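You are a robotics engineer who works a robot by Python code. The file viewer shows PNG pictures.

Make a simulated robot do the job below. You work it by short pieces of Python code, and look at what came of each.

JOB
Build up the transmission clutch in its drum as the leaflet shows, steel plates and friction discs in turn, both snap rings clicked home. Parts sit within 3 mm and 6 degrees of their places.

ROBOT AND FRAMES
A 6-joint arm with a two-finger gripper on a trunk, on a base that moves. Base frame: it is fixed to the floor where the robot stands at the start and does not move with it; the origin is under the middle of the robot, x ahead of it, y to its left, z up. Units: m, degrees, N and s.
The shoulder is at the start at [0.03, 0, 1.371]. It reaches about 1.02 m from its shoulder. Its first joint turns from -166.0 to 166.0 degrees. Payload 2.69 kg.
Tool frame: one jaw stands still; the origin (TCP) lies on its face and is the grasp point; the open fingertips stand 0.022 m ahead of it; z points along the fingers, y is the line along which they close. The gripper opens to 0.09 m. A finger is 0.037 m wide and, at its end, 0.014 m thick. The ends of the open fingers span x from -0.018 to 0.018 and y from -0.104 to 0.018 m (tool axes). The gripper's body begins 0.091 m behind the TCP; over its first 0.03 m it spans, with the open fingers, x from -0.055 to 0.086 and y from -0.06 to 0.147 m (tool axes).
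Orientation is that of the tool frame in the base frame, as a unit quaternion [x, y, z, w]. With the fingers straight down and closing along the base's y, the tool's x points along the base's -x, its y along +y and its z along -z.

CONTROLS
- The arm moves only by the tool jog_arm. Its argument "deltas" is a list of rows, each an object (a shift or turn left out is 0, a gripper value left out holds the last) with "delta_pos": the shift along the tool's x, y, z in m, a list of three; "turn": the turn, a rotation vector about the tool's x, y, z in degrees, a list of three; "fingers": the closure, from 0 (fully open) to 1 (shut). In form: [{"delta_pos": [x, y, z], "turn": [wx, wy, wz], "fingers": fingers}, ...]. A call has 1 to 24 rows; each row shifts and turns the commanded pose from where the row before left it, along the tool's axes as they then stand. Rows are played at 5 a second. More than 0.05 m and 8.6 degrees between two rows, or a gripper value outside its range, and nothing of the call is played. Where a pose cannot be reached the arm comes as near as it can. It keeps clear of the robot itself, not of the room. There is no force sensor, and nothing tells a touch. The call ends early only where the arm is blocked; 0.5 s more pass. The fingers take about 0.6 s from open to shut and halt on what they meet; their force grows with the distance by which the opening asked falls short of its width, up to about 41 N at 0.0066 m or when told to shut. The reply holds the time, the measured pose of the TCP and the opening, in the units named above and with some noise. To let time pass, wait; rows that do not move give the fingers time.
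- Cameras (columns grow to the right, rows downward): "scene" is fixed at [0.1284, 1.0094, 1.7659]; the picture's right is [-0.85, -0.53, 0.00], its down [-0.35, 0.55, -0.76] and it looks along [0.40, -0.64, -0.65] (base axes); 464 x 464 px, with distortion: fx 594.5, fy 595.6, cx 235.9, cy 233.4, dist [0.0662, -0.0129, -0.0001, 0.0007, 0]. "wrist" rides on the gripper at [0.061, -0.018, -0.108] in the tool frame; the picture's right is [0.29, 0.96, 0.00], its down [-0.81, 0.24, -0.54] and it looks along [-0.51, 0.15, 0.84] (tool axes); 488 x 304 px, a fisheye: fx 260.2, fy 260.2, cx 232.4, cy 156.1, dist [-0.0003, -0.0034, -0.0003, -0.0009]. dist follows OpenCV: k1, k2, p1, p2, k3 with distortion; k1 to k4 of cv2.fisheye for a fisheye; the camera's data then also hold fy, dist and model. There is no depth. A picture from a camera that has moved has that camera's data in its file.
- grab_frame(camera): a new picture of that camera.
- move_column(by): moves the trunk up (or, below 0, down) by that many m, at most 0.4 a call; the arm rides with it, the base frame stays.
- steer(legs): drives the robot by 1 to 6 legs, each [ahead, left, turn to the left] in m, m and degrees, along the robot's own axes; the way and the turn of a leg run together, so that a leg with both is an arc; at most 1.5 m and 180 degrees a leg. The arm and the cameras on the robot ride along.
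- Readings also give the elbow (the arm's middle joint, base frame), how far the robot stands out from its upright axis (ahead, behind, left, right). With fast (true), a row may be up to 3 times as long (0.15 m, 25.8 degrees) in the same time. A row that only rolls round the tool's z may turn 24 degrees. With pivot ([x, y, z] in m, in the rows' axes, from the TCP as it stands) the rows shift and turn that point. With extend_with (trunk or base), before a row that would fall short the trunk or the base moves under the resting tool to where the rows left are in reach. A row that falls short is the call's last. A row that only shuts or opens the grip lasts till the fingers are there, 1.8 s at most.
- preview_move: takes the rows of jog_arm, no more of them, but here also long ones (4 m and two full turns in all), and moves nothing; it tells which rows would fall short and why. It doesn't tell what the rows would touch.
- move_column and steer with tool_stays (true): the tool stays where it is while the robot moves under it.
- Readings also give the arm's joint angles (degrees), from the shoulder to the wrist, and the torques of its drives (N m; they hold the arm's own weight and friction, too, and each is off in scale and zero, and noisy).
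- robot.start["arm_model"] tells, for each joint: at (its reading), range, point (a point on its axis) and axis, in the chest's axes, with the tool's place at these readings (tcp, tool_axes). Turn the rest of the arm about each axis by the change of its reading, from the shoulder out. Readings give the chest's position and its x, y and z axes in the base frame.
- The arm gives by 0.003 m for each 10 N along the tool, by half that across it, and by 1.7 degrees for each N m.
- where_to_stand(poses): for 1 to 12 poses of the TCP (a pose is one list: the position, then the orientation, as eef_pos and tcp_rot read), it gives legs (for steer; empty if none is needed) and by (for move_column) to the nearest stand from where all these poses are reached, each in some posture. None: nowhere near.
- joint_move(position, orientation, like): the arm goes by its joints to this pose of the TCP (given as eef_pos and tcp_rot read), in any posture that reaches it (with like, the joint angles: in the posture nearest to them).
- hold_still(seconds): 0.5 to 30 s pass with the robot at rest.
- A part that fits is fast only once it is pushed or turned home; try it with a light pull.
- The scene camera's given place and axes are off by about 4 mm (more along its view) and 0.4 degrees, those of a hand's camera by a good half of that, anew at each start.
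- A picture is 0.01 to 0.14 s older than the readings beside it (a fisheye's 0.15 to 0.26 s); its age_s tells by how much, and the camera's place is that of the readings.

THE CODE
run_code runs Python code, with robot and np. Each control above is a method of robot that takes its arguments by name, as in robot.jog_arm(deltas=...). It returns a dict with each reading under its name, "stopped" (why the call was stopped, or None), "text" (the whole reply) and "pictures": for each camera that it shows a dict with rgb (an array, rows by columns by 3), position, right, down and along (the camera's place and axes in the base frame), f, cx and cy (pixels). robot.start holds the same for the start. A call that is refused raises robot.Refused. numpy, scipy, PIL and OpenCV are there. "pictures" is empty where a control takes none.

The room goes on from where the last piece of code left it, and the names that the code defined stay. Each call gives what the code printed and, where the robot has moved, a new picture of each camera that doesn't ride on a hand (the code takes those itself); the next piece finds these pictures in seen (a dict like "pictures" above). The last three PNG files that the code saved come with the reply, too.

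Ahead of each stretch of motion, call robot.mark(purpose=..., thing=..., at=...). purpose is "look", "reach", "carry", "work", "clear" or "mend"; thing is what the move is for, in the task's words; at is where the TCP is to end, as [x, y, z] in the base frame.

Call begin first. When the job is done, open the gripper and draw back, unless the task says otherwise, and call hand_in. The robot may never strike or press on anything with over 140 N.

Request:
begin()

```text
The code runs in /workdir/runs/start0.
clock: 0.0
eef_pos: [0.4333, -0.2218, 1.168]
tcp_rot: [0.0, 1.0, 0.0, -0.002]
opening: 0.09
joint angles: [28.8, 28.5, 0.0, 120.2, 0.1, 31.2, -28.9]
joint torques: [0.27, -20.47, -0.42, -6.84, 0.13, -0.01, 0.01]
elbow: [0.2306, -0.1114, 1.711]
trunk travel left (down, up): [-0.439, 0.101]
robot x, y, heading: [-0.0029, 0.0031, 0.1]
stands out: [0.503, 0.27, 0.27, 0.329]
chest position: [0.0036, -0.0009, 1.3693]
chest axes: [[1.0, 0.0, -0.0026], [0.0, 1.0, 0.0012], [0.0026, -0.0012, 1.0]]
at 0 s; pictures: scene
```

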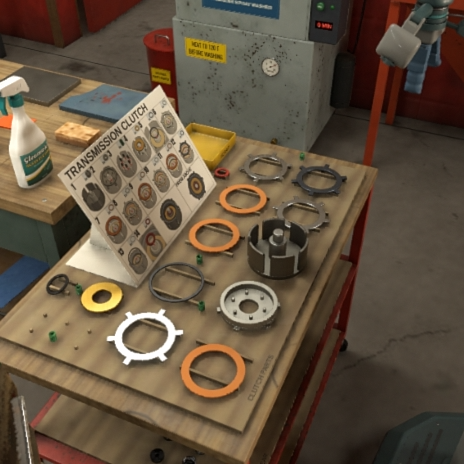

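```python
import numpy as np, cv2
from PIL import Image
print({k:v for k,v in robot.start.items() if k not in('pictures',)})
s=robot.grab_frame(camera='scene'); w=robot.grab_frame(camera='wrist')
print(s['text']); print(w['text'])
S=s['pictures']['scene']; W=w['pictures']['wrist']
print({k:v for k,v in S.items() if k!='rgb'}); print({k:v for k,v in W.items() if k!='rgb'})
def save(a,name,sc=2):
    Image.fromarray(a).resize((int(a.shape[1]*sc),int(a.shape[0]*sc)),Image.LANCZOS).save(name)
save(S['rgb'],'s.png',3); save(W['rgb'],'w.png',2.5)
```

```text
{'stopped': None, 'text': 'clock: 0.0\neef_pos: [0.4333, -0.2218, 1.168]\ntcp_rot: [0.0, 1.0, 0.0, -0.002]\nopening: 0.09\njoint angles: [28.8, 28.5, 0.0, 120.2, 0.1, 31.2, -28.9]\njoint torques: [0.27, -20.47, -0.42, -6.84, 0.13, -0.01, 0.01]\nelbow: [0.2306, -0.1114, 1.711]\ntrunk travel left (down, up): [-0.439, 0.101]\nrobot x, y, heading: [-0.0029, 0.0031, 0.1]\nstands out: [0.503, 0.27, 0.27, 0.329]\nchest position: [0.0036, -0.0009, 1.3693]\nchest axes: [[1.0, 0.0, -0.0026], [0.0, 1.0, 0.0012], [0.0026, -0.0012, 1.0]]', 'clock': 0.0, 'eef_pos': [0.4333, -0.2218, 1.168], 'tcp_rot': [0.0, 1.0, 0.0, -0.002], 'opening': 0.09, 'joint angles': [28.8, 28.5, 0.0, 120.2, 0.1, 31.2, -28.9], 'joint torques': [0.27, -20.47, -0.42, -6.84, 0.13, -0.01, 0.01], 'elbow': [0.2306, -0.1114, 1.711], 'trunk travel left (down, up)': [-0.439, 0.101], 'robot x, y, heading': [-0.0029, 0.0031, 0.1], 'stands out': [0.503, 0.27, 0.27, 0.329], 'chest position': [0.0036, -0.0009, 1.3693], 'chest axes': [[1.0, 0.0, -0.0026], [0.0, 1.0, 0.0012], [0.0026, -0.0012, 1.0]], 'arm_model': {'at': [28.84, 28.54, 0.0, 120.21, 0.05, 31.17, -28.89], 'range': [[-164.0, 164.0], [-84.0, 118.0], [0.0, 0.0], [2.0, 147.0], [-164.0, 164.0], [-115.0, 115.0], [-172.0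, 172.0]], 'point': [[0.0269, 0.0014, -0.1724], [0.0265, 0.0017, 0.0007], [0.0772, -0.0263, 0.1078], [0.2258, -0.1082, 0.3388], [0.3101, -0.1546, 0.2572], [0.4263, -0.2186, 0.0399], [0.4266, -0.2187, -0.0301]], 'axis': [[0.0026, -0.0012, -1.0], [0.4824, 0.8759, 0.0002], [0.0, 0.0, 0.0], [0.4824, 0.8759, 0.0002], [0.4566, -0.2513, -0.8534], [0.4831, 0.8756, 0.0007], [0.0039, -0.0014, -1.0]], 'slides': [False, False, False, False, False, False, False], 'tcp': [0.4273, -0.2189, -0.1981], 'tool_axes': [[-1.0, 0.0, -0.0039], [0.0, 1.0, -0.0014], [0.0039, -0.0014, -1.0]]}}
taken
taken
{'position': array([0.1284, 1.0094, 1.7659]), 'right': array([-0.8471, -0.5314,  0.    ]), 'down': array([-0.3467,  0.5527, -0.7578]), 'along': array([ 0.4027, -0.6419, -0.6525]), 'f': 594.5, 'cx': 235.9, 'cy': 233.4, 'fy': 595.6, 'dist': array([ 0.0662, -0.0129, -0.0001,  0.0007,  0.    ]), 'model': 'radial', 'age_s': 0.06}
{'position': array([ 0.3733, -0.2391,  1.2766]), 'right': array([-2.883e-01,  9.575e-01,  8.000e-04]), 'down': array([0.8096, 0.2434, 0.5343]), 'along': array([ 0.5114,  0.1547, -0.8453]), 'f': 260.2, 'cx': 232.4, 'cy': 156.1, 'fy': 260.2, 'dist': array([-0.0003, -0.0034, -0.0003, -0.0009]), 'model': 'fisheye', 'age_s': 0.172}
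at 0 s; pictures: s.png, w.png
```

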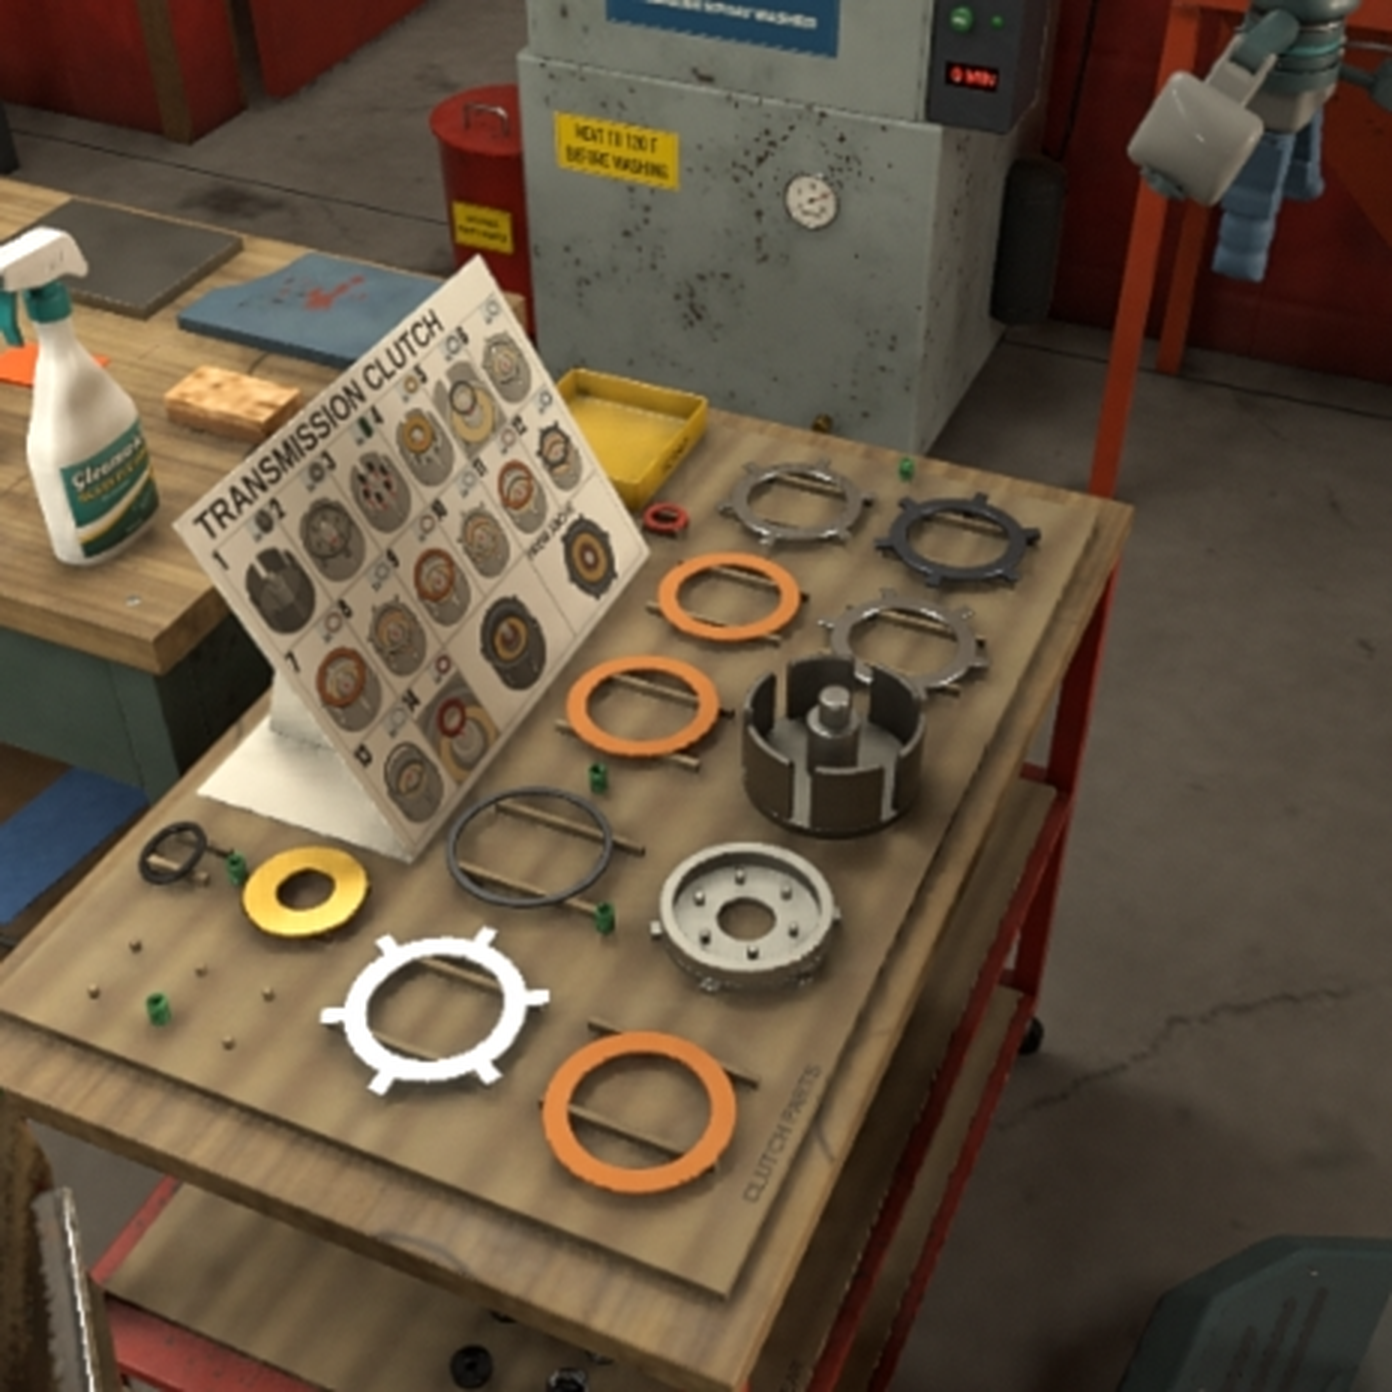

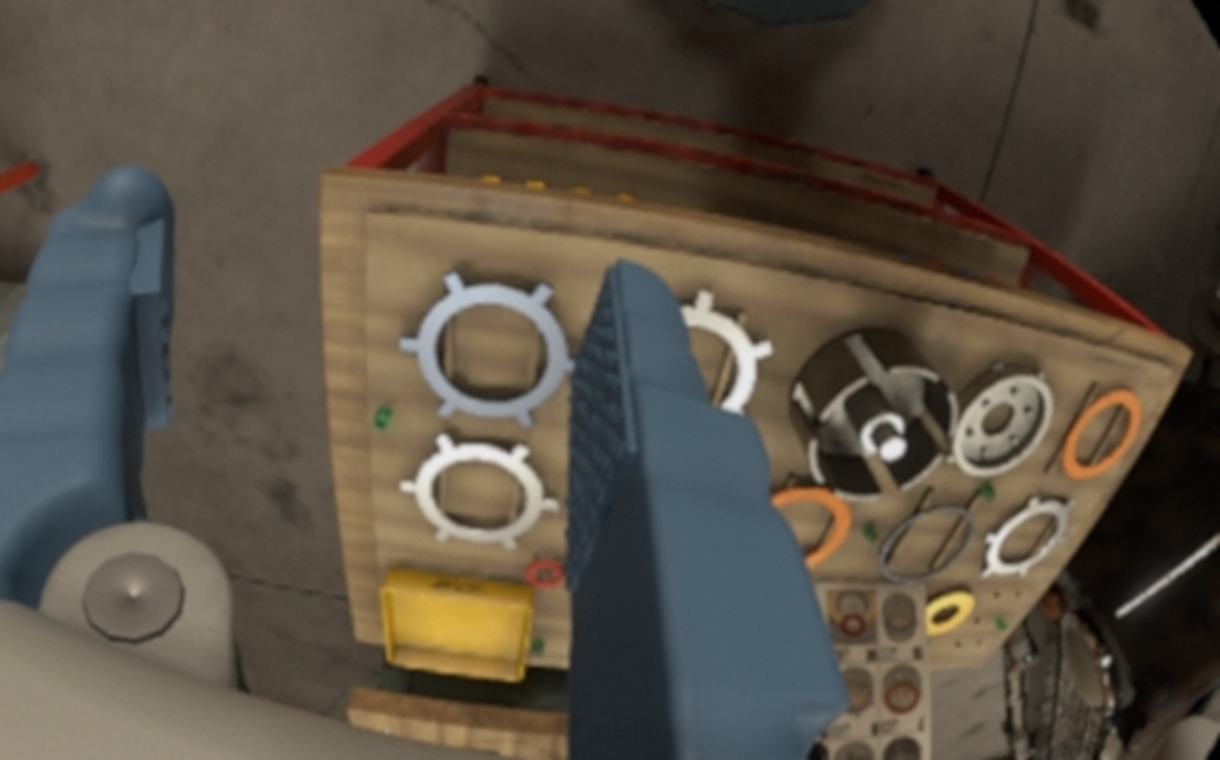

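```python
def avg(cam,n=8):
    fs=[robot.grab_frame(camera=cam)['pictures'][cam] for _ in range(n)]
    P=dict(fs[-1]); P['rgb']=np.mean([f['rgb'].astype(float) for f in fs],0).round().astype(np.uint8)
    for k in('position','right','down','along'): P[k]=np.mean([f[k] for f in fs],0)
    return P
S0=avg('scene',16); W0=avg('wrist',16)
src=np.float32([[175,523],[478,256],[650,552],[415,860]])/3-1/3
dst=np.float32([[0,0],[1500,0],[1500,1050],[0,1050]])
H=cv2.getPerspectiveTransform(src,dst)
L=cv2.warpPerspective(S0['rgb'],H,(1500,1050),flags=cv2.INTER_CUBIC)
Image.fromarray(L).save('leaf.png')
save(S0['rgb'][130:420,20:380],'s.png',4)
print(robot.hold_still.__doc__)
```

```text
None
at 0 s; pictures: leaf.png, s.png
```

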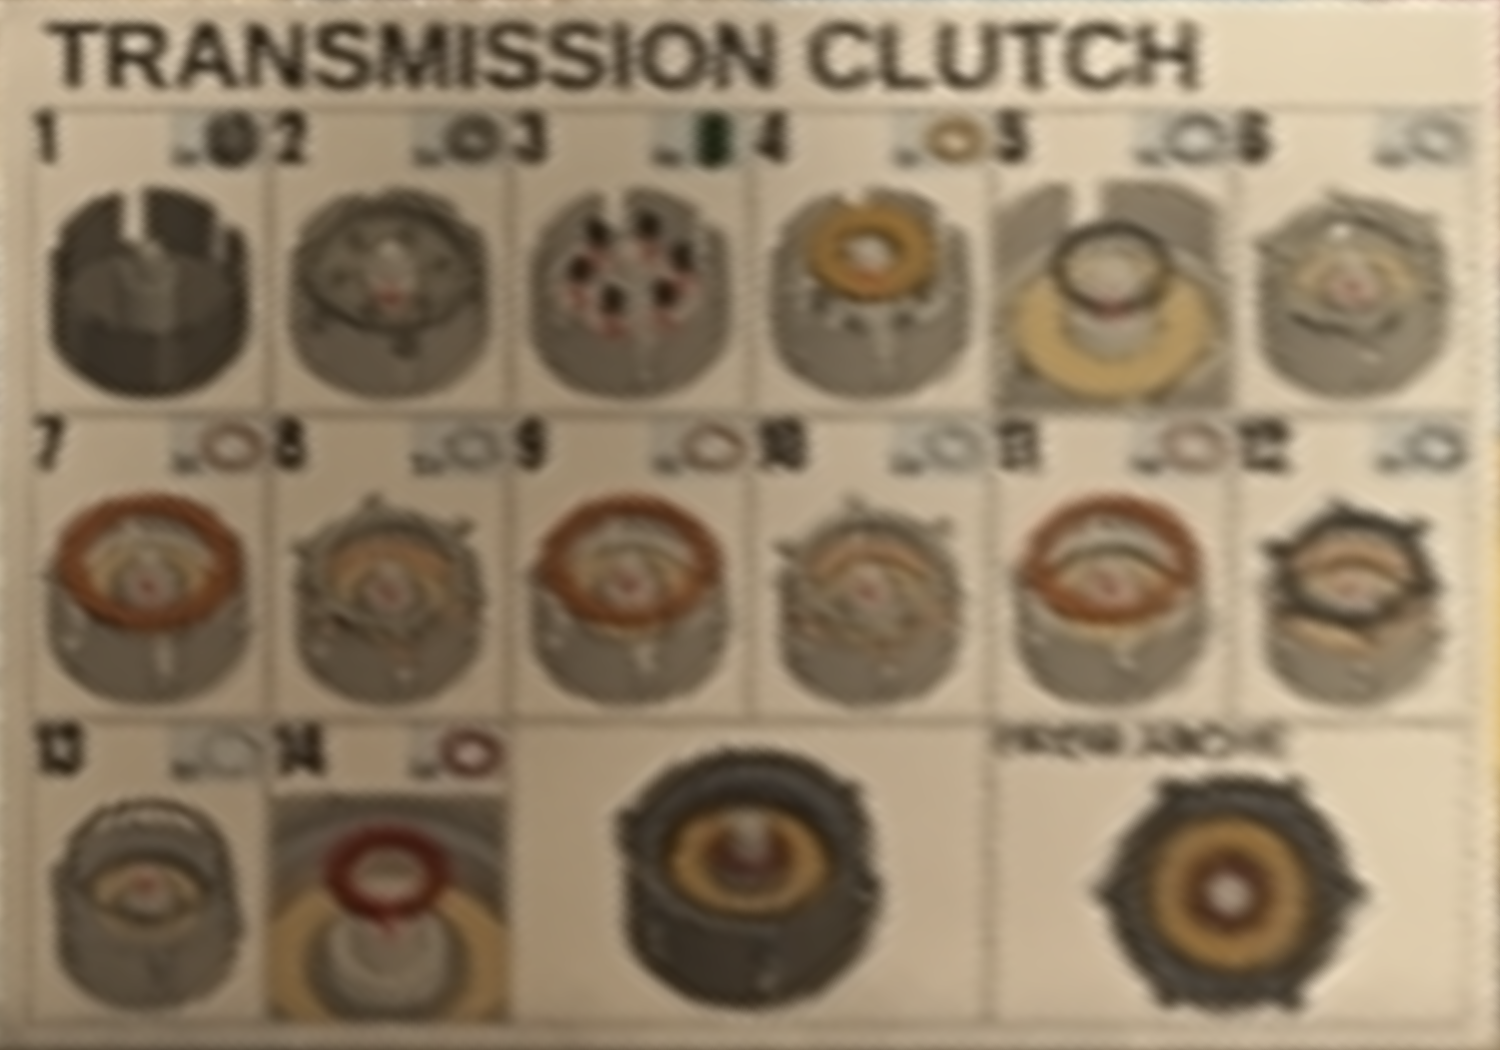

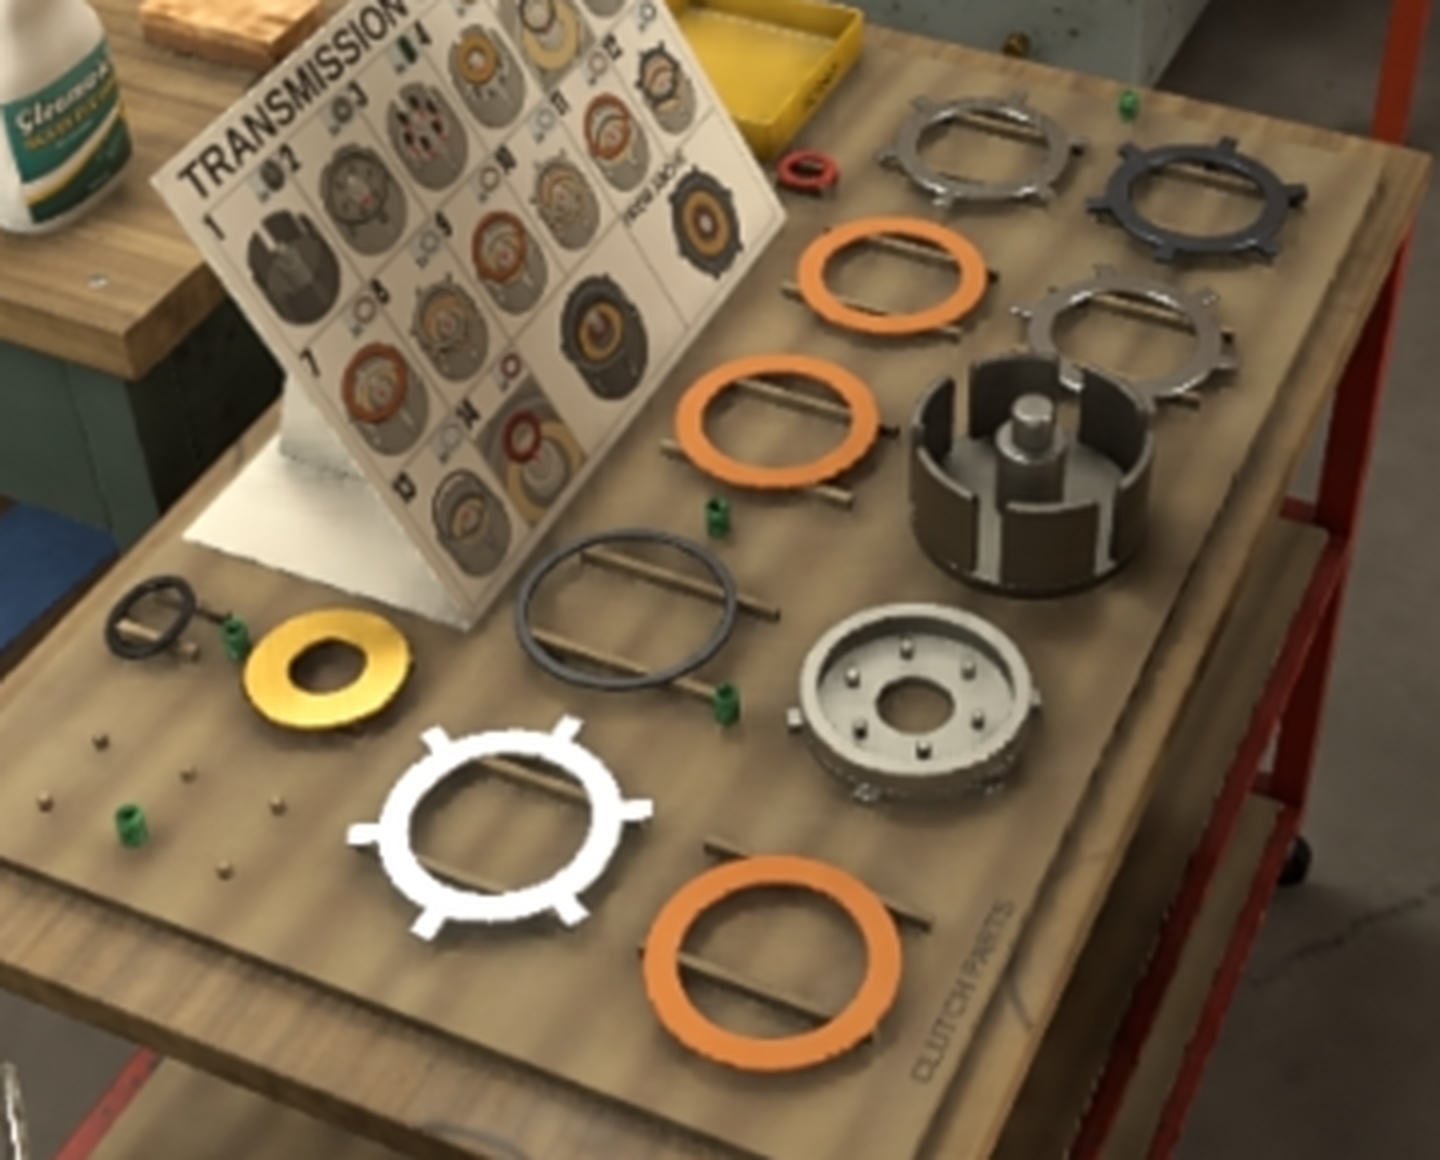

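```python
from scipy.spatial.transform import Rotation as Rot
from scipy.optimize import least_squares
def Rm(P):
    M=np.array([P['right'],P['down'],P['along']]).T
    u,_,vt=np.linalg.svd(M); return u@vt
def proj(P,X):
    X=np.atleast_2d(np.asarray(X,float)); c=(X-P['position'])@Rm(P)
    d=P['dist']
    if P['model']=='fisheye':
        r=np.hypot(c[:,0],c[:,1])+1e-12; th=np.arctan2(r,c[:,2])
        td=th*(1+d[0]*th**2+d[1]*th**4+d[2]*th**6+d[3]*th**8)
        x=c[:,0]/r*td; y=c[:,1]/r*td
    else:
        a=c[:,0]/c[:,2]; b=c[:,1]/c[:,2]; r2=a*a+b*b; k=1+d[0]*r2+d[1]*r2**2+d[4]*r2**3
        x=a*k+2*d[2]*a*b+d[3]*(r2+2*a*a); y=b*k+d[2]*(r2+2*b*b)+2*d[3]*a*b
    return np.c_[P['f']*x+P['cx'],P['fy']*y+P['cy']]
def ray(P,uv):
    uv=np.atleast_2d(np.asarray(uv,float)); x=(uv[:,0]-P['cx'])/P['f']; y=(uv[:,1]-P['cy'])/P['fy']; d=P['dist']
    if P['model']=='fisheye':
        td=np.hypot(x,y)+1e-12; th=td.copy()
        for _ in range(10): th=td/(1+d[0]*th**2+d[1]*th**4+d[2]*th**6+d[3]*th**8)
        c=np.c_[x/td*np.sin(th),y/td*np.sin(th),np.cos(th)]
    else:
        a,b=x.copy(),y.copy()
        for _ in range(15):
            r2=a*a+b*b; k=1+d[0]*r2+d[1]*r2**2+d[4]*r2**3
            a=(x-2*d[2]*a*b-d[3]*(r2+2*a*a))/k; b=(y-d[2]*(r2+2*b*b)-2*d[3]*a*b)/k
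        c=np.c_[a,b,np.ones_like(a)]; c/=np.linalg.norm(c,axis=1)[:,None]
    return c@Rm(P).T
def onz(P,uv,z):
    r=ray(P,uv); t=(z-P['position'][2])/r[:,2]; return P['position']+r*t[:,None]
def tri(obs):
    A=np.zeros((3,3)); b=np.zeros(3)
    for P,uv in obs:
        r=ray(P,uv)[0]; M=np.eye(3)-np.outer(r,r); A+=M; b+=M@P['position']
    X=np.linalg.solve(A,b)
    return X,[np.round(proj(P,X)[0]-uv,2) for P,uv in obs]
def us(p,sc,off=(0,0)): return (np.array(p,float)+.5)/sc-.5+np.array(off)
np.set_printoptions(precision=4,suppress=True,linewidth=160)
pairs={'spring far':((1128,105),(383,417)),'red':((806,168),(546,573)),'spr b':((718,517),(870,532)),'spr c':((725,705),(987,491)),'spr e':((130,825),(1001,623)),
'hubtop':((1033,408),(893,448)),'dark':((1198,198),(493,350)),'steel1':((985,148),(479,492)),'yellow':((328,665),(950,612)),'white':((500,825),(1027,537)),'fr':((773,960),(1101,434)),'bigsnap':((626,608),(926,541)),'corner':((1428,157),(322,172))}
for k,(a,b) in pairs.items():
    print(k,*tri([(S0,us(a,4,(20,130))),(W0,us(b,2.5))]))
save(W0['rgb'][90:304,120:488],'w.png',4)
save(S0['rgb'][0:120,350:464],'g.png',8)
```

```text
spring far [ 0.7349 -0.3171  0.8125] [array([0.56, 0.73]), array([-0.38,  1.12])]
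red [ 0.8866 -0.1249  0.8142] [array([0.59, 1.02]), array([-0.41,  1.14])]
spr b [0.7385 0.1964 0.8137] [array([0.5 , 0.57]), array([-0.19,  0.62])]
spr c [0.6517 0.3146 0.8132] [array([0.53, 0.51]), array([-0.16,  0.55])]
spr e [0.8619 0.5414 0.8125] [array([0.56, 0.73]), array([-0.14,  0.5 ])]
hubtop [0.5899 0.0919 0.8889] [array([0.71, 0.64]), array([-0.29,  1.02])]
dark [ 0.6385 -0.2352  0.8166] [array([0.9 , 0.84]), array([-0.44,  1.58])]
steel1 [ 0.7952 -0.2153  0.8123] [array([0.56, 0.82]), array([-0.38,  1.09])]
yellow [0.8451 0.4098 0.8187] [array([1.03, 1.35]), array([-0.31,  1.06])]
white [0.7031 0.442  0.8118] [array([0.58, 0.61]), array([-0.15,  0.53])]
fr [0.539  0.4372 0.8124] [array([0.45, 0.35]), array([-0.1 ,  0.36])]
bigsnap [0.7397 0.2836 0.8113] [array([0.9 , 1.02]), array([-0.3 ,  1.02])]
corner [ 0.5362 -0.4066  0.7873] [array([1.35, 0.73]), array([-0.34,  2.12])]
at 0 s; pictures: w.png, g.png
```

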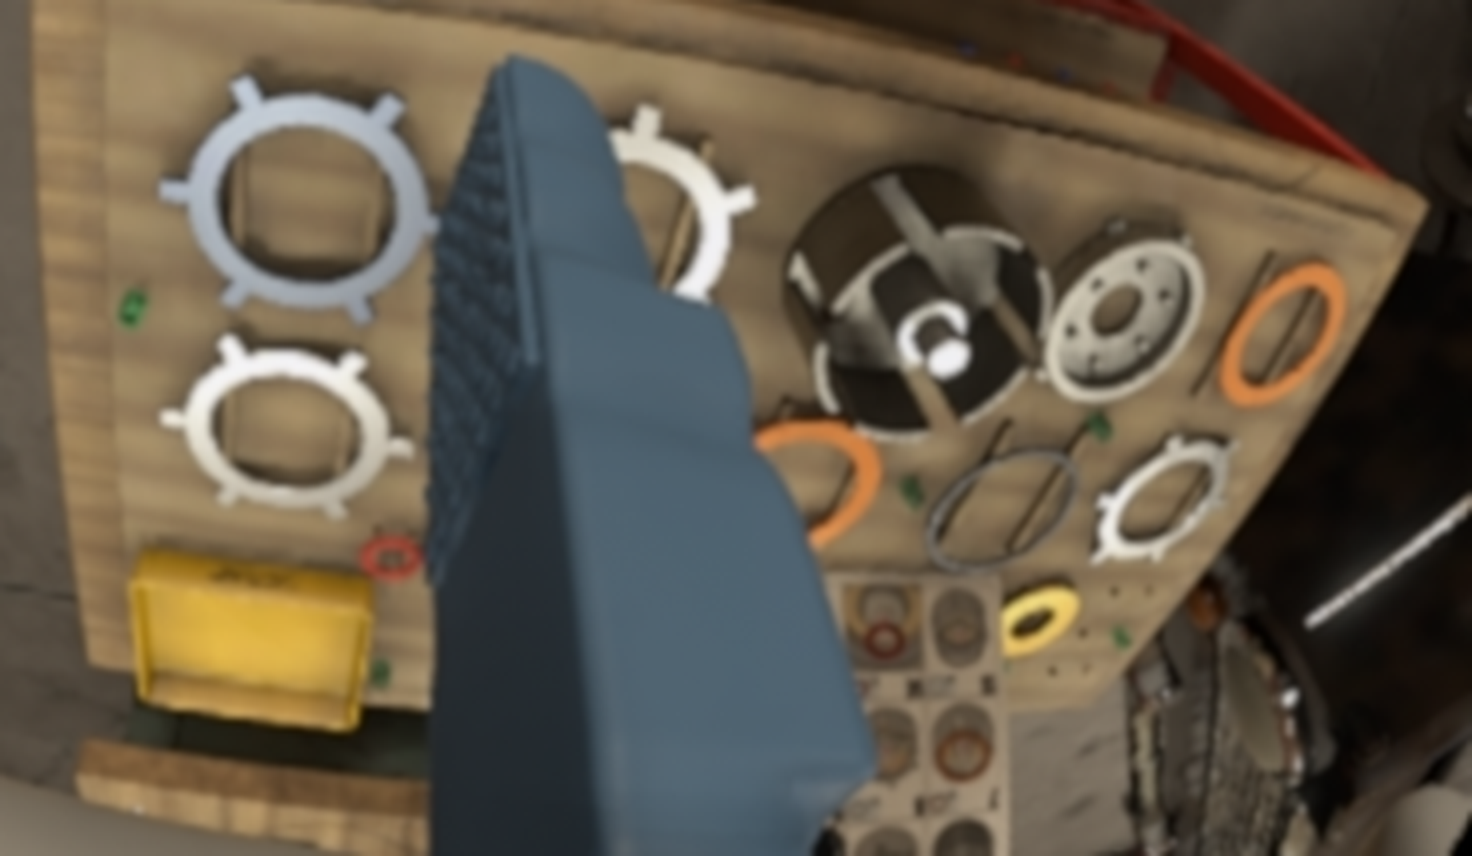

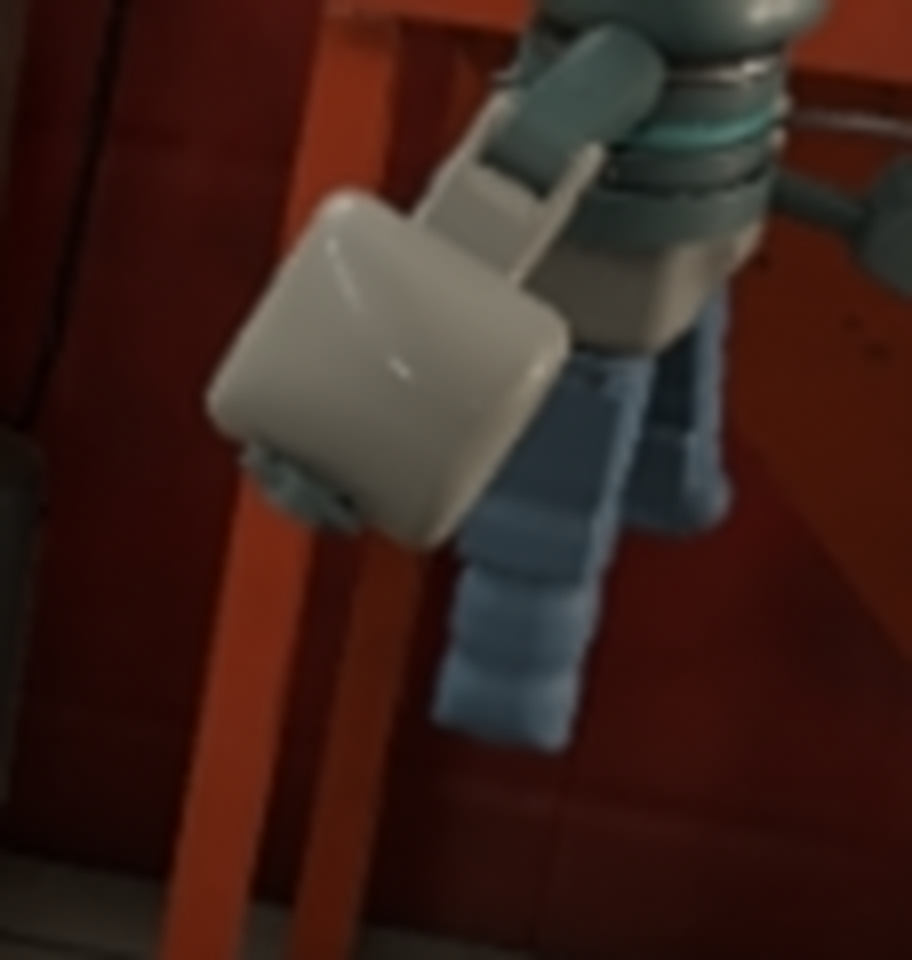

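```python
def ortho(P,z,x0,x1,y0,y1,res=0.0007,grid=0.05):
    # image: up = +x, left = +y
    xs=np.arange(x1,x0,-res); ys=np.arange(y1,y0,-res)
    Y,X=np.meshgrid(ys,xs)
    uv=proj(P,np.c_[X.ravel(),Y.ravel(),np.full(X.size,z)]).astype(np.float32)
    im=cv2.remap(P['rgb'],uv[:,0].reshape(X.shape),uv[:,1].reshape(X.shape),cv2.INTER_CUBIC)
    if grid:
        for gx in np.arange(np.ceil(x0/grid)*grid,x1,grid):
            r=int(round((x1-gx)/res)); cv2.line(im,(0,r),(12,r),(0,255,255),1); cv2.putText(im,'%.3f'%gx,(14,r+4),0,0.4,(0,255,255),1)
            for gy in np.arange(np.ceil(y0/grid)*grid,y1,grid):
                c=int(round((y1-gy)/res)); cv2.drawMarker(im,(c,r),(0,255,255),cv2.MARKER_CROSS,5,1)
        for gy in np.arange(np.ceil(y0/grid)*grid,y1,grid):
            c=int(round((y1-gy)/res)); cv2.putText(im,'%.3f'%gy,(c-18,12),0,0.4,(0,255,255),1)
    return im
Image.fromarray(ortho(S0,0.813,0.42,1.05,-0.42,0.64)).save('o.png')
def pose(r): return np.array(r['eef_pos']),Rot.from_quat(r['tcp_rot'])
p0,R0=pose(robot.start)
def overlay(P,pts,sc=3,crop=None,col=(255,0,0)):
    im=np.array(Image.fromarray(P['rgb']).resize((int(P['rgb'].shape[1]*sc),int(P['rgb'].shape[0]*sc)),Image.BICUBIC))
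    for u in proj(P,pts):
        q=(u+.5)*sc-.5; cv2.circle(im,(int(round(q[0])),int(round(q[1]))),2,col,-1)
    if crop: im=im[int(crop[1]*sc):int(crop[3]*sc),int(crop[0]*sc):int(crop[2]*sc)]
    return im
T=np.array([[x,y,z] for x in(-.018,.018) for y in(0,.014,-.09,-.104) for z in(0.022,0)])
Image.fromarray(overlay(S0,p0+R0.apply(T),8,(350,0,464,120))).save('g.png')
Image.fromarray(overlay(W0,p0+R0.apply(T),3)).save('w.png')
```

```text
at 0 s; pictures: o.png, g.png, w.png
```

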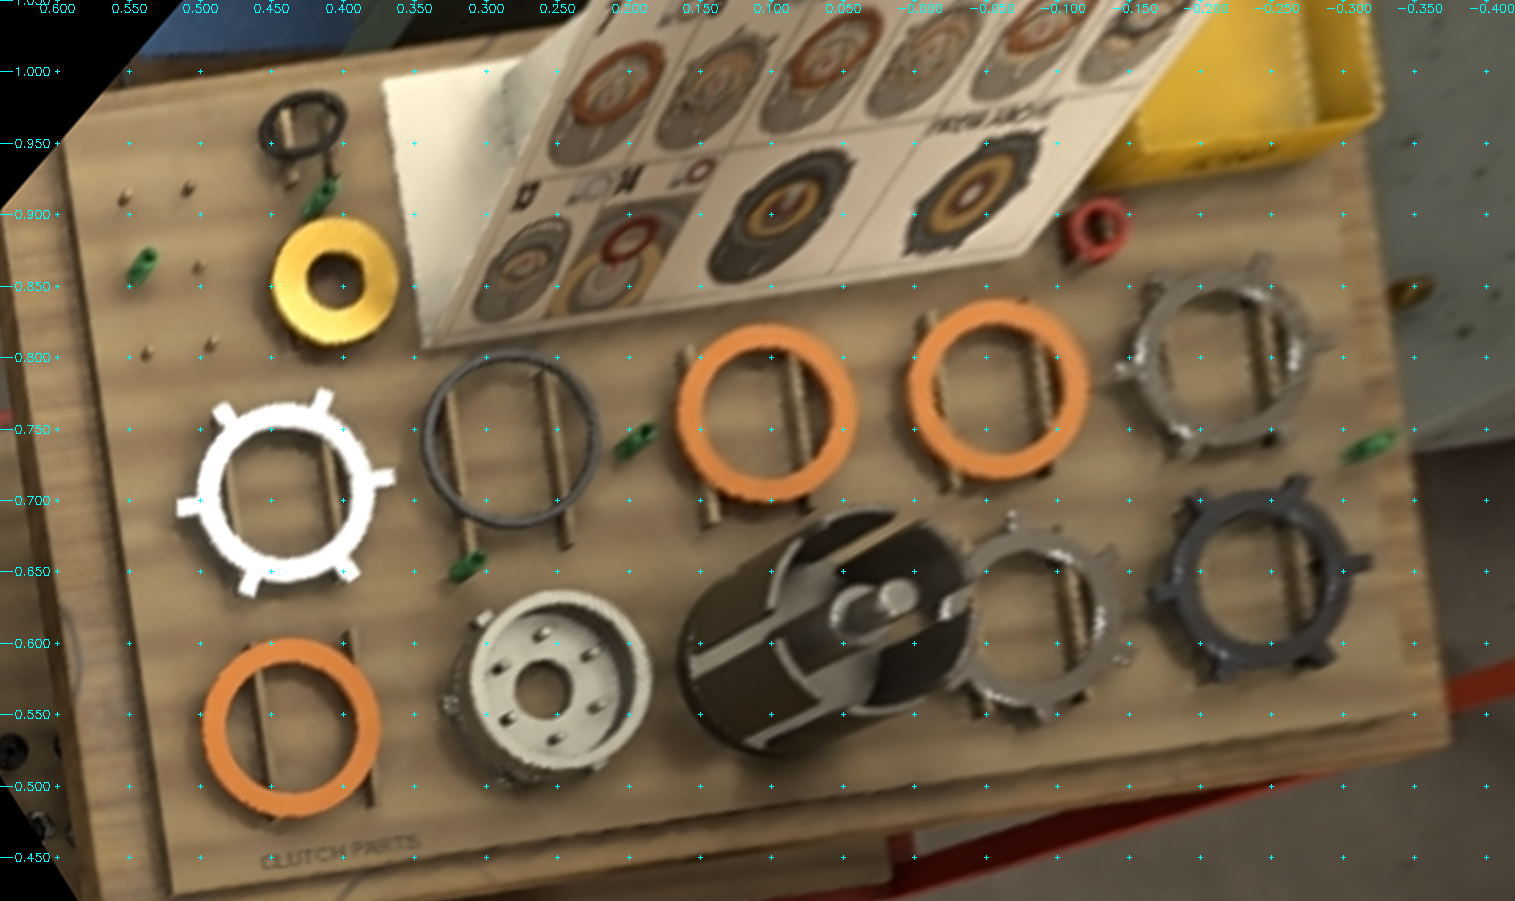

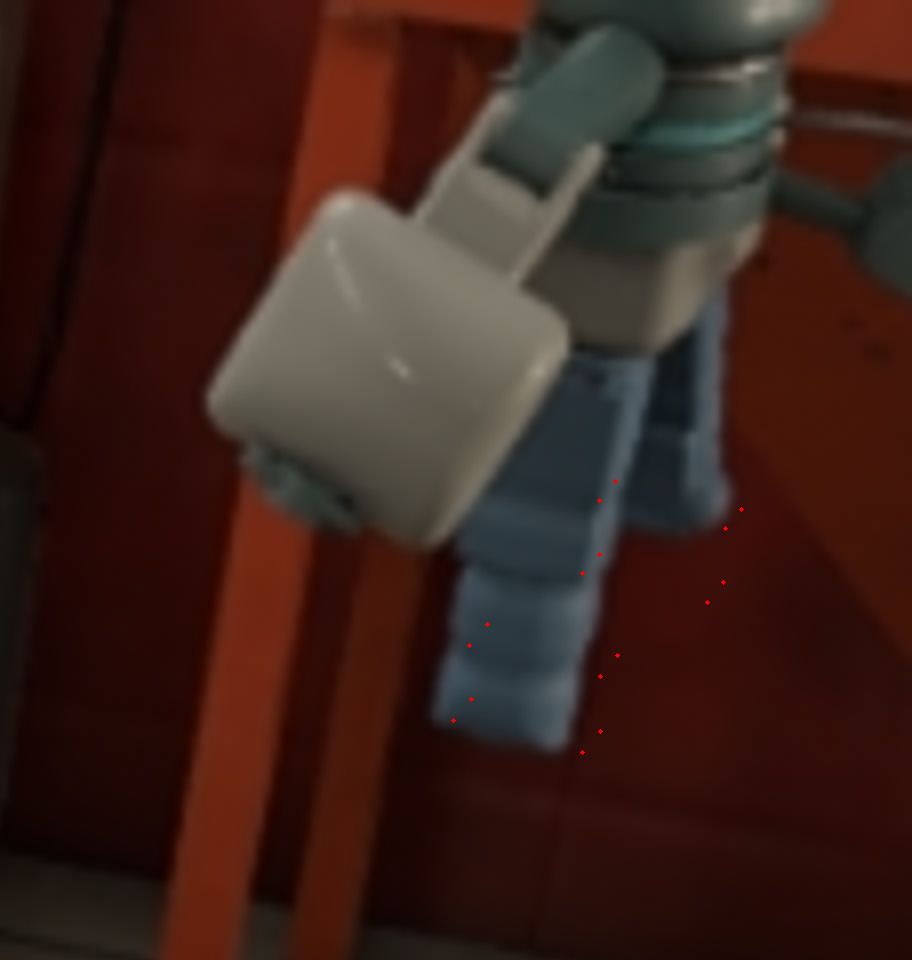

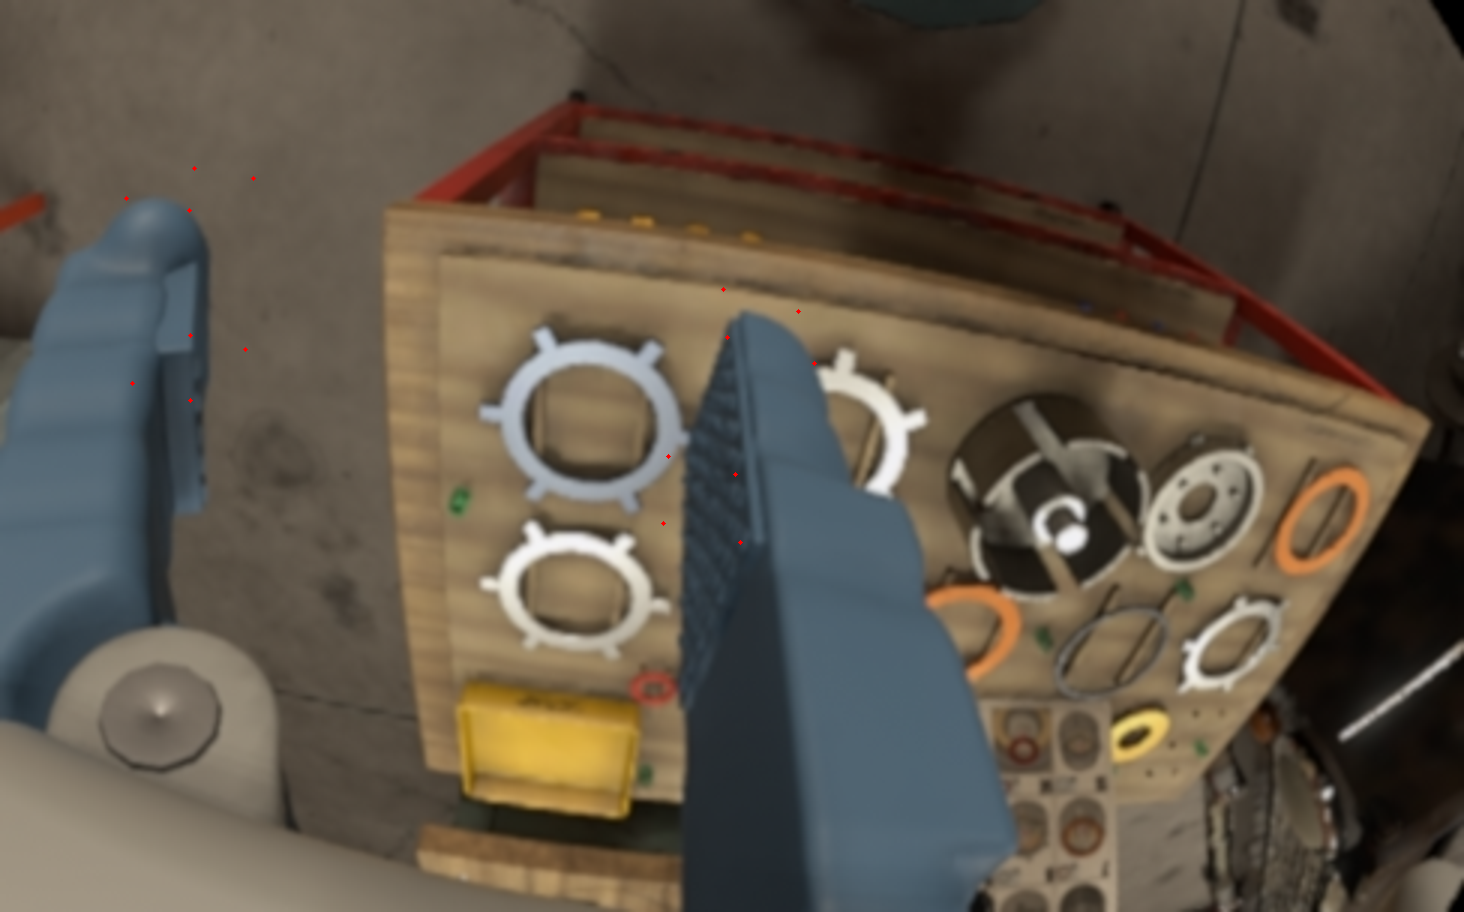

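```python
def toolcam(P,p,R):
    Q=dict(P); Q['position']=R.inv().apply(P['position']-p)
    for k in('right','down','along'): Q[k]=R.inv().apply(P[k])
    return Q
rs=[robot.grab_frame(camera='wrist') for _ in range(3)]
print(rs[0].keys())
WT=toolcam(W0,p0,R0); print({k:v for k,v in WT.items() if k!='rgb'})
def side(Q,x=0.018,y0=-0.125,y1=0.06,z0=-0.10,z1=0.035,res=0.00015):
    ys=np.arange(y0,y1,res); zs=np.arange(z0,z1,res); Y,Z=np.meshgrid(ys,zs)
    uv=proj(Q,np.c_[np.full(Y.size,x),Y.ravel(),Z.ravel()]).astype(np.float32)
    im=cv2.remap(Q['rgb'],uv[:,0].reshape(Y.shape),uv[:,1].reshape(Y.shape),cv2.INTER_CUBIC)
    im=(255*(im/255.)**0.7).astype(np.uint8)
    for gz in np.arange(z0,z1,0.01):
        r=int(round((gz-z0)/res)); cv2.putText(im,'%d'%round(gz*1000),(2,r+4),0,0.4,(0,255,255),1)
        for gy in np.arange(np.ceil(y0/.01)*.01,y1,0.01):
            c=int(round((gy-y0)/res)); cv2.drawMarker(im,(c,r),(0,255,255),cv2.MARKER_CROSS,5,1)
    for gy in np.arange(np.ceil(y0/.01)*.01,y1,0.01):
        c=int(round((gy-y0)/res)); cv2.putText(im,'%d'%round(gy*1000),(c-10,im.shape[0]-4),0,0.4,(0,255,255),1)
    return im
Image.fromarray(side(WT)).save('g.png')
save((255*(S0['rgb'][195:345,195:330]/255.)**0.7).astype(np.uint8),'s.png',8)
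```

```text
dict_keys(['stopped', 'text', 'taken', 'pictures'])
{'position': array([ 0.0604, -0.0173, -0.1084]), 'right': array([0.2883, 0.9575, 0.0004]), 'down': array([-0.8075,  0.2434, -0.5375]), 'along': array([-0.5148,  0.1547,  0.8432]), 'f': 260.2, 'cx': 232.4, 'cy': 156.1, 'fy': 260.2, 'dist': array([-0.0003, -0.0034, -0.0003, -0.0009]), 'model': 'fisheye', 'age_s': 0.172}
at 0 s; pictures: g.png, s.png
```

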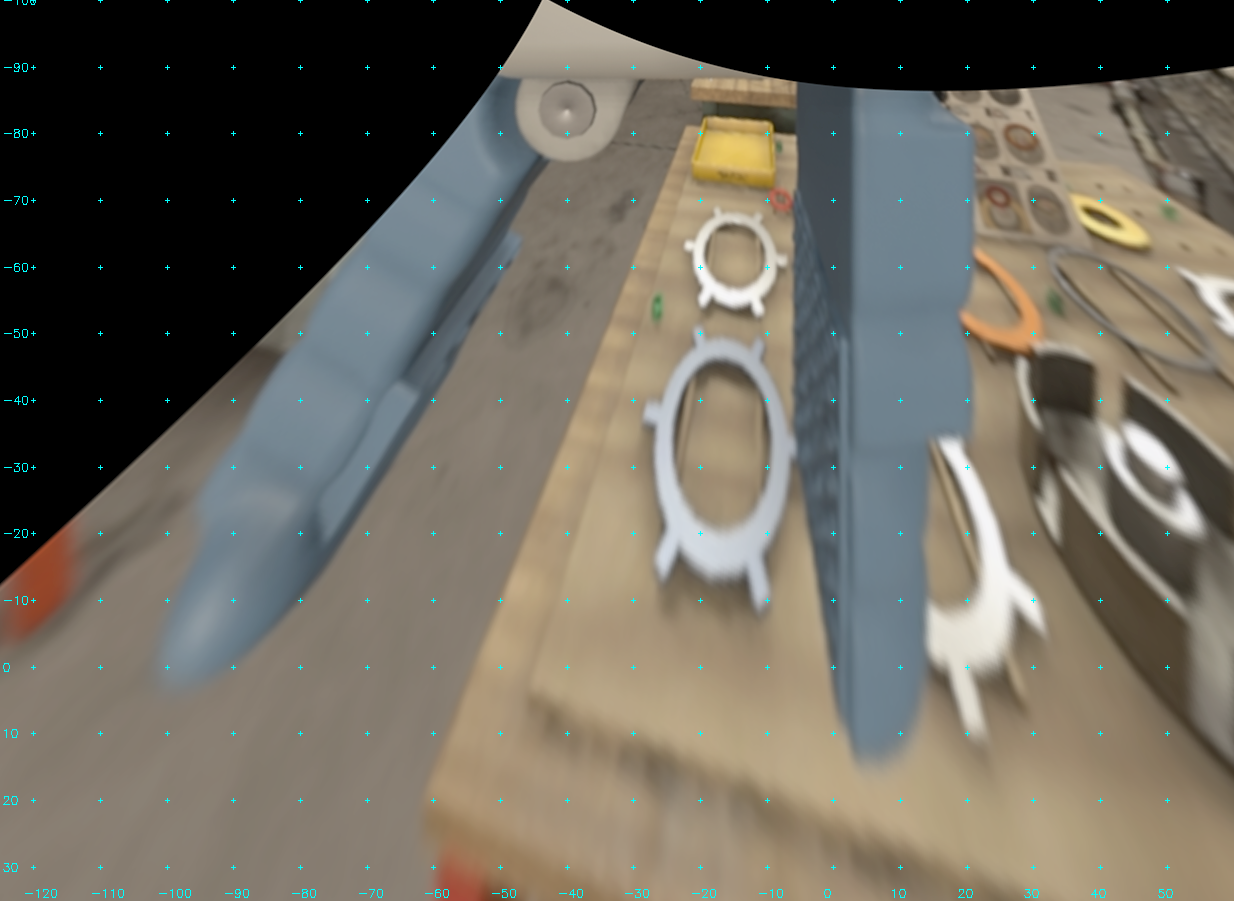

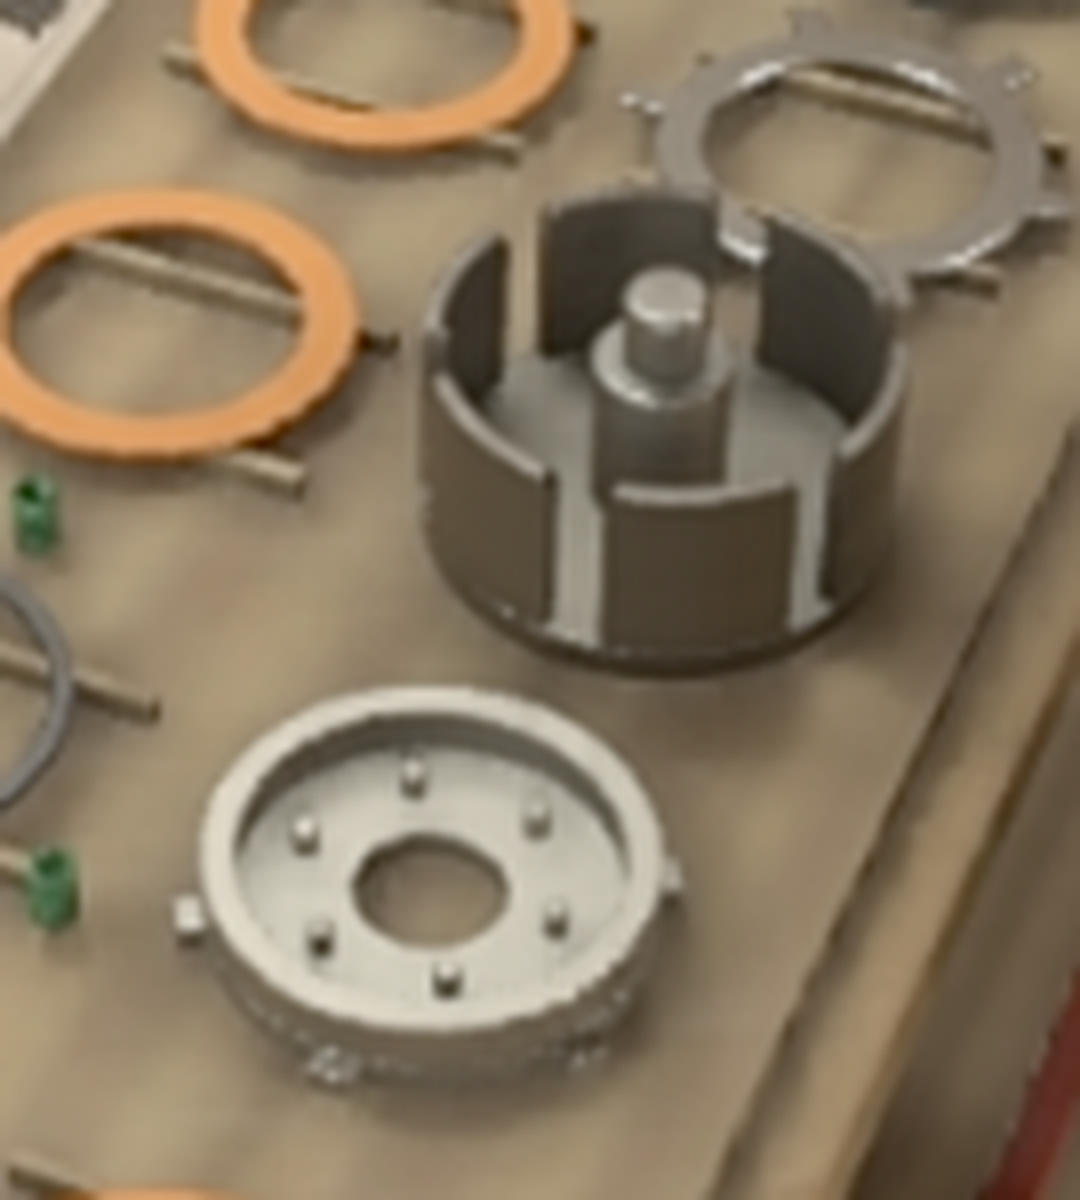

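```python
print('spring F',onz(W0,us((645,775),3),0.812))
for nm,u in dict(bl=(415,860),br=(650,552)).items(): print(nm,onz(S0,us(u,3),0.803))
bl=onz(S0,us((415,860),3),0.803)[0]; br=onz(S0,us((650,552),3),0.803)[0]
e=(br-bl)/np.linalg.norm(br-bl)
for nm,u,b in (('tl',(175,523),bl),('tr',(478,256),br)):
    r=ray(S0,us(u,3))[0]; t=((b-S0['position'])@e)/(r@e); print(nm,S0['position']+t*r)
print('top corners',onz(S0,[us((1133,508),3),us((745,1375),3),us((0,1085),3)],0.79))
print('wheel',tri([(S0,us((1030,1035),3)),(W0,us((578,98),3))]))
print('floor wheels',onz(W0,[us((578,98),3),us((1108,208),3)],0.04))
print('base edge',onz(S0,[us((1125,1385),3),us((1165,1290),3),us((1275,1238),3)],0.3))
def Rdown(yaw,tx=0,ty=0):
    return Rot.from_euler('z',yaw,degrees=True)*Rot.from_quat([0,1,0,0])*Rot.from_euler('xy',[tx,ty],degrees=True)
def P7(p,R): return [float(v) for v in list(p)+list(R.as_quat())]
for nm,ps in dict(piston=[[.567,.28,.84],[.59,.11,.85],[.59,.11,1.0]],left=[[.96,.43,.83],[.862,.541,.83],[.91,.415,.83],[.59,.09,.85]],F=[[1.0,-.14,.83],[.59,.09,.85]],al=[[1.0,-.14,.83],[.96,.43,.83],[.862,.541,.83],[.59,.09,.85]]).items():
    r=robot.where_to_stand(poses=[P7(p,Rdown(0)) for p in ps]); print(nm,r['text'])
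```

```text
spring F [[ 1.0185 -0.1004  0.812 ]]
bl [[0.8123 0.333  0.803 ]]
br [[ 0.8793 -0.0864  0.803 ]]
tl [0.963  0.3571 1.0666]
tr [ 1.03   -0.0624  1.0651]
top corners [[ 0.5377 -0.4045  0.79  ]
 [ 0.3955  0.5442  0.79  ]
 [ 0.9225  0.6304  0.79  ]]
wheel (array([ 0.5337, -0.3872,  0.0198]), [array([1.26, 0.49]), array([-0.11,  0.98])])
floor wheels [[ 0.5264 -0.3855  0.04  ]
 [ 0.4015  0.5147  0.04  ]]
base edge [[ 0.2479  0.1421  0.3   ]
 [ 0.2514  0.0377  0.3   ]
 [ 0.1855 -0.0674  0.3   ]]
piston legs: [[0.075, 0.0, 0.0]]
by: 0.0
left legs: None
by: None
F legs: None
by: None
al legs: None
by: None
at 0 s; pictures: scene
```

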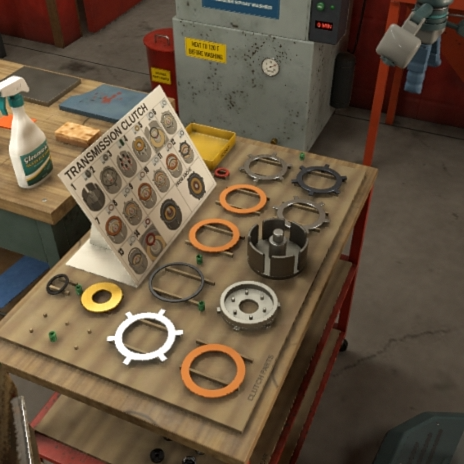

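```python
AM=robot.start['arm_model']
ang=np.radians(8.5); nU=np.array([np.cos(ang),np.sin(ang),0]); nV=np.array([-np.sin(ang),np.cos(ang),0]); eZ=np.array([0,0,1.])
def uv_(p): p=np.asarray(p,float); return np.array([p[0]*nU[0]+p[1]*nU[1],p[0]*nV[0]+p[1]*nV[1]])
def xy_(u,v,z=0): return u*nU+v*nV+z*eZ
def fk(q):
    R=np.eye(3); t=np.zeros(3); pts=[]
    for i in range(7):
        a=np.array(AM['axis'][i]); pt=np.array(AM['point'][i]); pts.append(R@pt+t)
        if np.linalg.norm(a)<.5: continue
        Ri=Rot.from_rotvec(a/np.linalg.norm(a)*np.radians(q[i]-AM['at'][i])).as_matrix()
        t=t+R@(pt-Ri@pt); R=R@Ri
    return R@np.array(AM['tcp'])+t, Rot.from_matrix(R@np.array(AM['tool_axes']).T), pts
def ik(p,R,chest,head,q0=None):
    Rc=Rot.from_euler('z',head,degrees=True); pc=Rc.inv().apply(np.array(p)-chest); Rt=Rc.inv()*R
    idx=[0,1,3,4,5,6]; q0=np.array(AM['at'] if q0 is None else q0,float)
    lo=np.array([AM['range'][i][0] for i in idx]); hi=np.array([AM['range'][i][1] for i in idx])
    def f(x):
        q=np.zeros(7); q[idx]=x; a,b,_=fk(q); return np.r_[(a-pc)*1000,(b*Rt.inv()).as_rotvec()*300]
    s=least_squares(f,np.clip(q0[idx],lo+.1,hi-.1),bounds=(lo,hi)); q=np.zeros(7); q[idx]=s.x
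    return q.round(1),round(float(np.linalg.norm(s.fun)),2)
for nm,a,b in (('low shelf corner',(1018,985),(478,92)),('mid shelf corner',(1058,790),(450,122))):
    X,e=tri([(S0,us(a,3)),(W0,us(b,2.5))]); print(nm,X,uv_(X),e)
def Rlean(yaw,lean_dir,lean):
    # top of the tool leans toward the horizontal direction lean_dir (deg)
    d=np.array([np.cos(np.radians(lean_dir)),np.sin(np.radians(lean_dir)),0])
    return Rot.from_rotvec(np.cross(eZ,d)*np.radians(lean))*Rdown(yaw)
for nm,p in dict(F=[1.0185,-.1,.83],snap=[.935,.426,.83],E=[.91,.415,.83],ret=[.81,.41,.83]).items():
  for lean in(0,8,16,25):
    r=robot.where_to_stand(poses=[P7(p,Rlean(98.5,188.5,lean))]); print(nm,lean,r['legs'],r['by'])
```

```text
low shelf corner [ 0.549  -0.3769  0.1099] [ 0.4872 -0.4539] [array([3.04, 1.2 ]), array([-0.26,  2.49])]
mid shelf corner [ 0.5429 -0.363   0.4472] [ 0.4832 -0.4392] [array([1.77, 0.76]), array([-0.24,  1.83])]
F 0 [[0.75, -0.675, 0.0]] -0.2
F 8 [[0.75, -0.675, 0.0]] -0.2
F 16 [[0.75, -0.675, 0.0]] -0.1
F 25 [[0.225, -0.3, 0.0]] -0.3
snap 0 None None
snap 8 None None
snap 16 [[0.15, 0.225, 0.0]] -0.3
snap 25 [[0.15, 0.225, 0.0]] -0.3
E 0 None None
E 8 [[0.15, 0.225, 0.0]] -0.3
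E 16 [[0.15, 0.225, 0.0]] -0.3
E 25 [[0.15, 0.225, 0.0]] -0.3
ret 0 [[0.15, 0.225, 0.0]] -0.3
ret 8 [[0.15, 0.225, 0.0]] -0.2
ret 16 [[0.15, 0.15, 0.0]] -0.2
ret 25 [[0.15, 0.15, 0.0]] -0.1
at 0 s; pictures: scene
```

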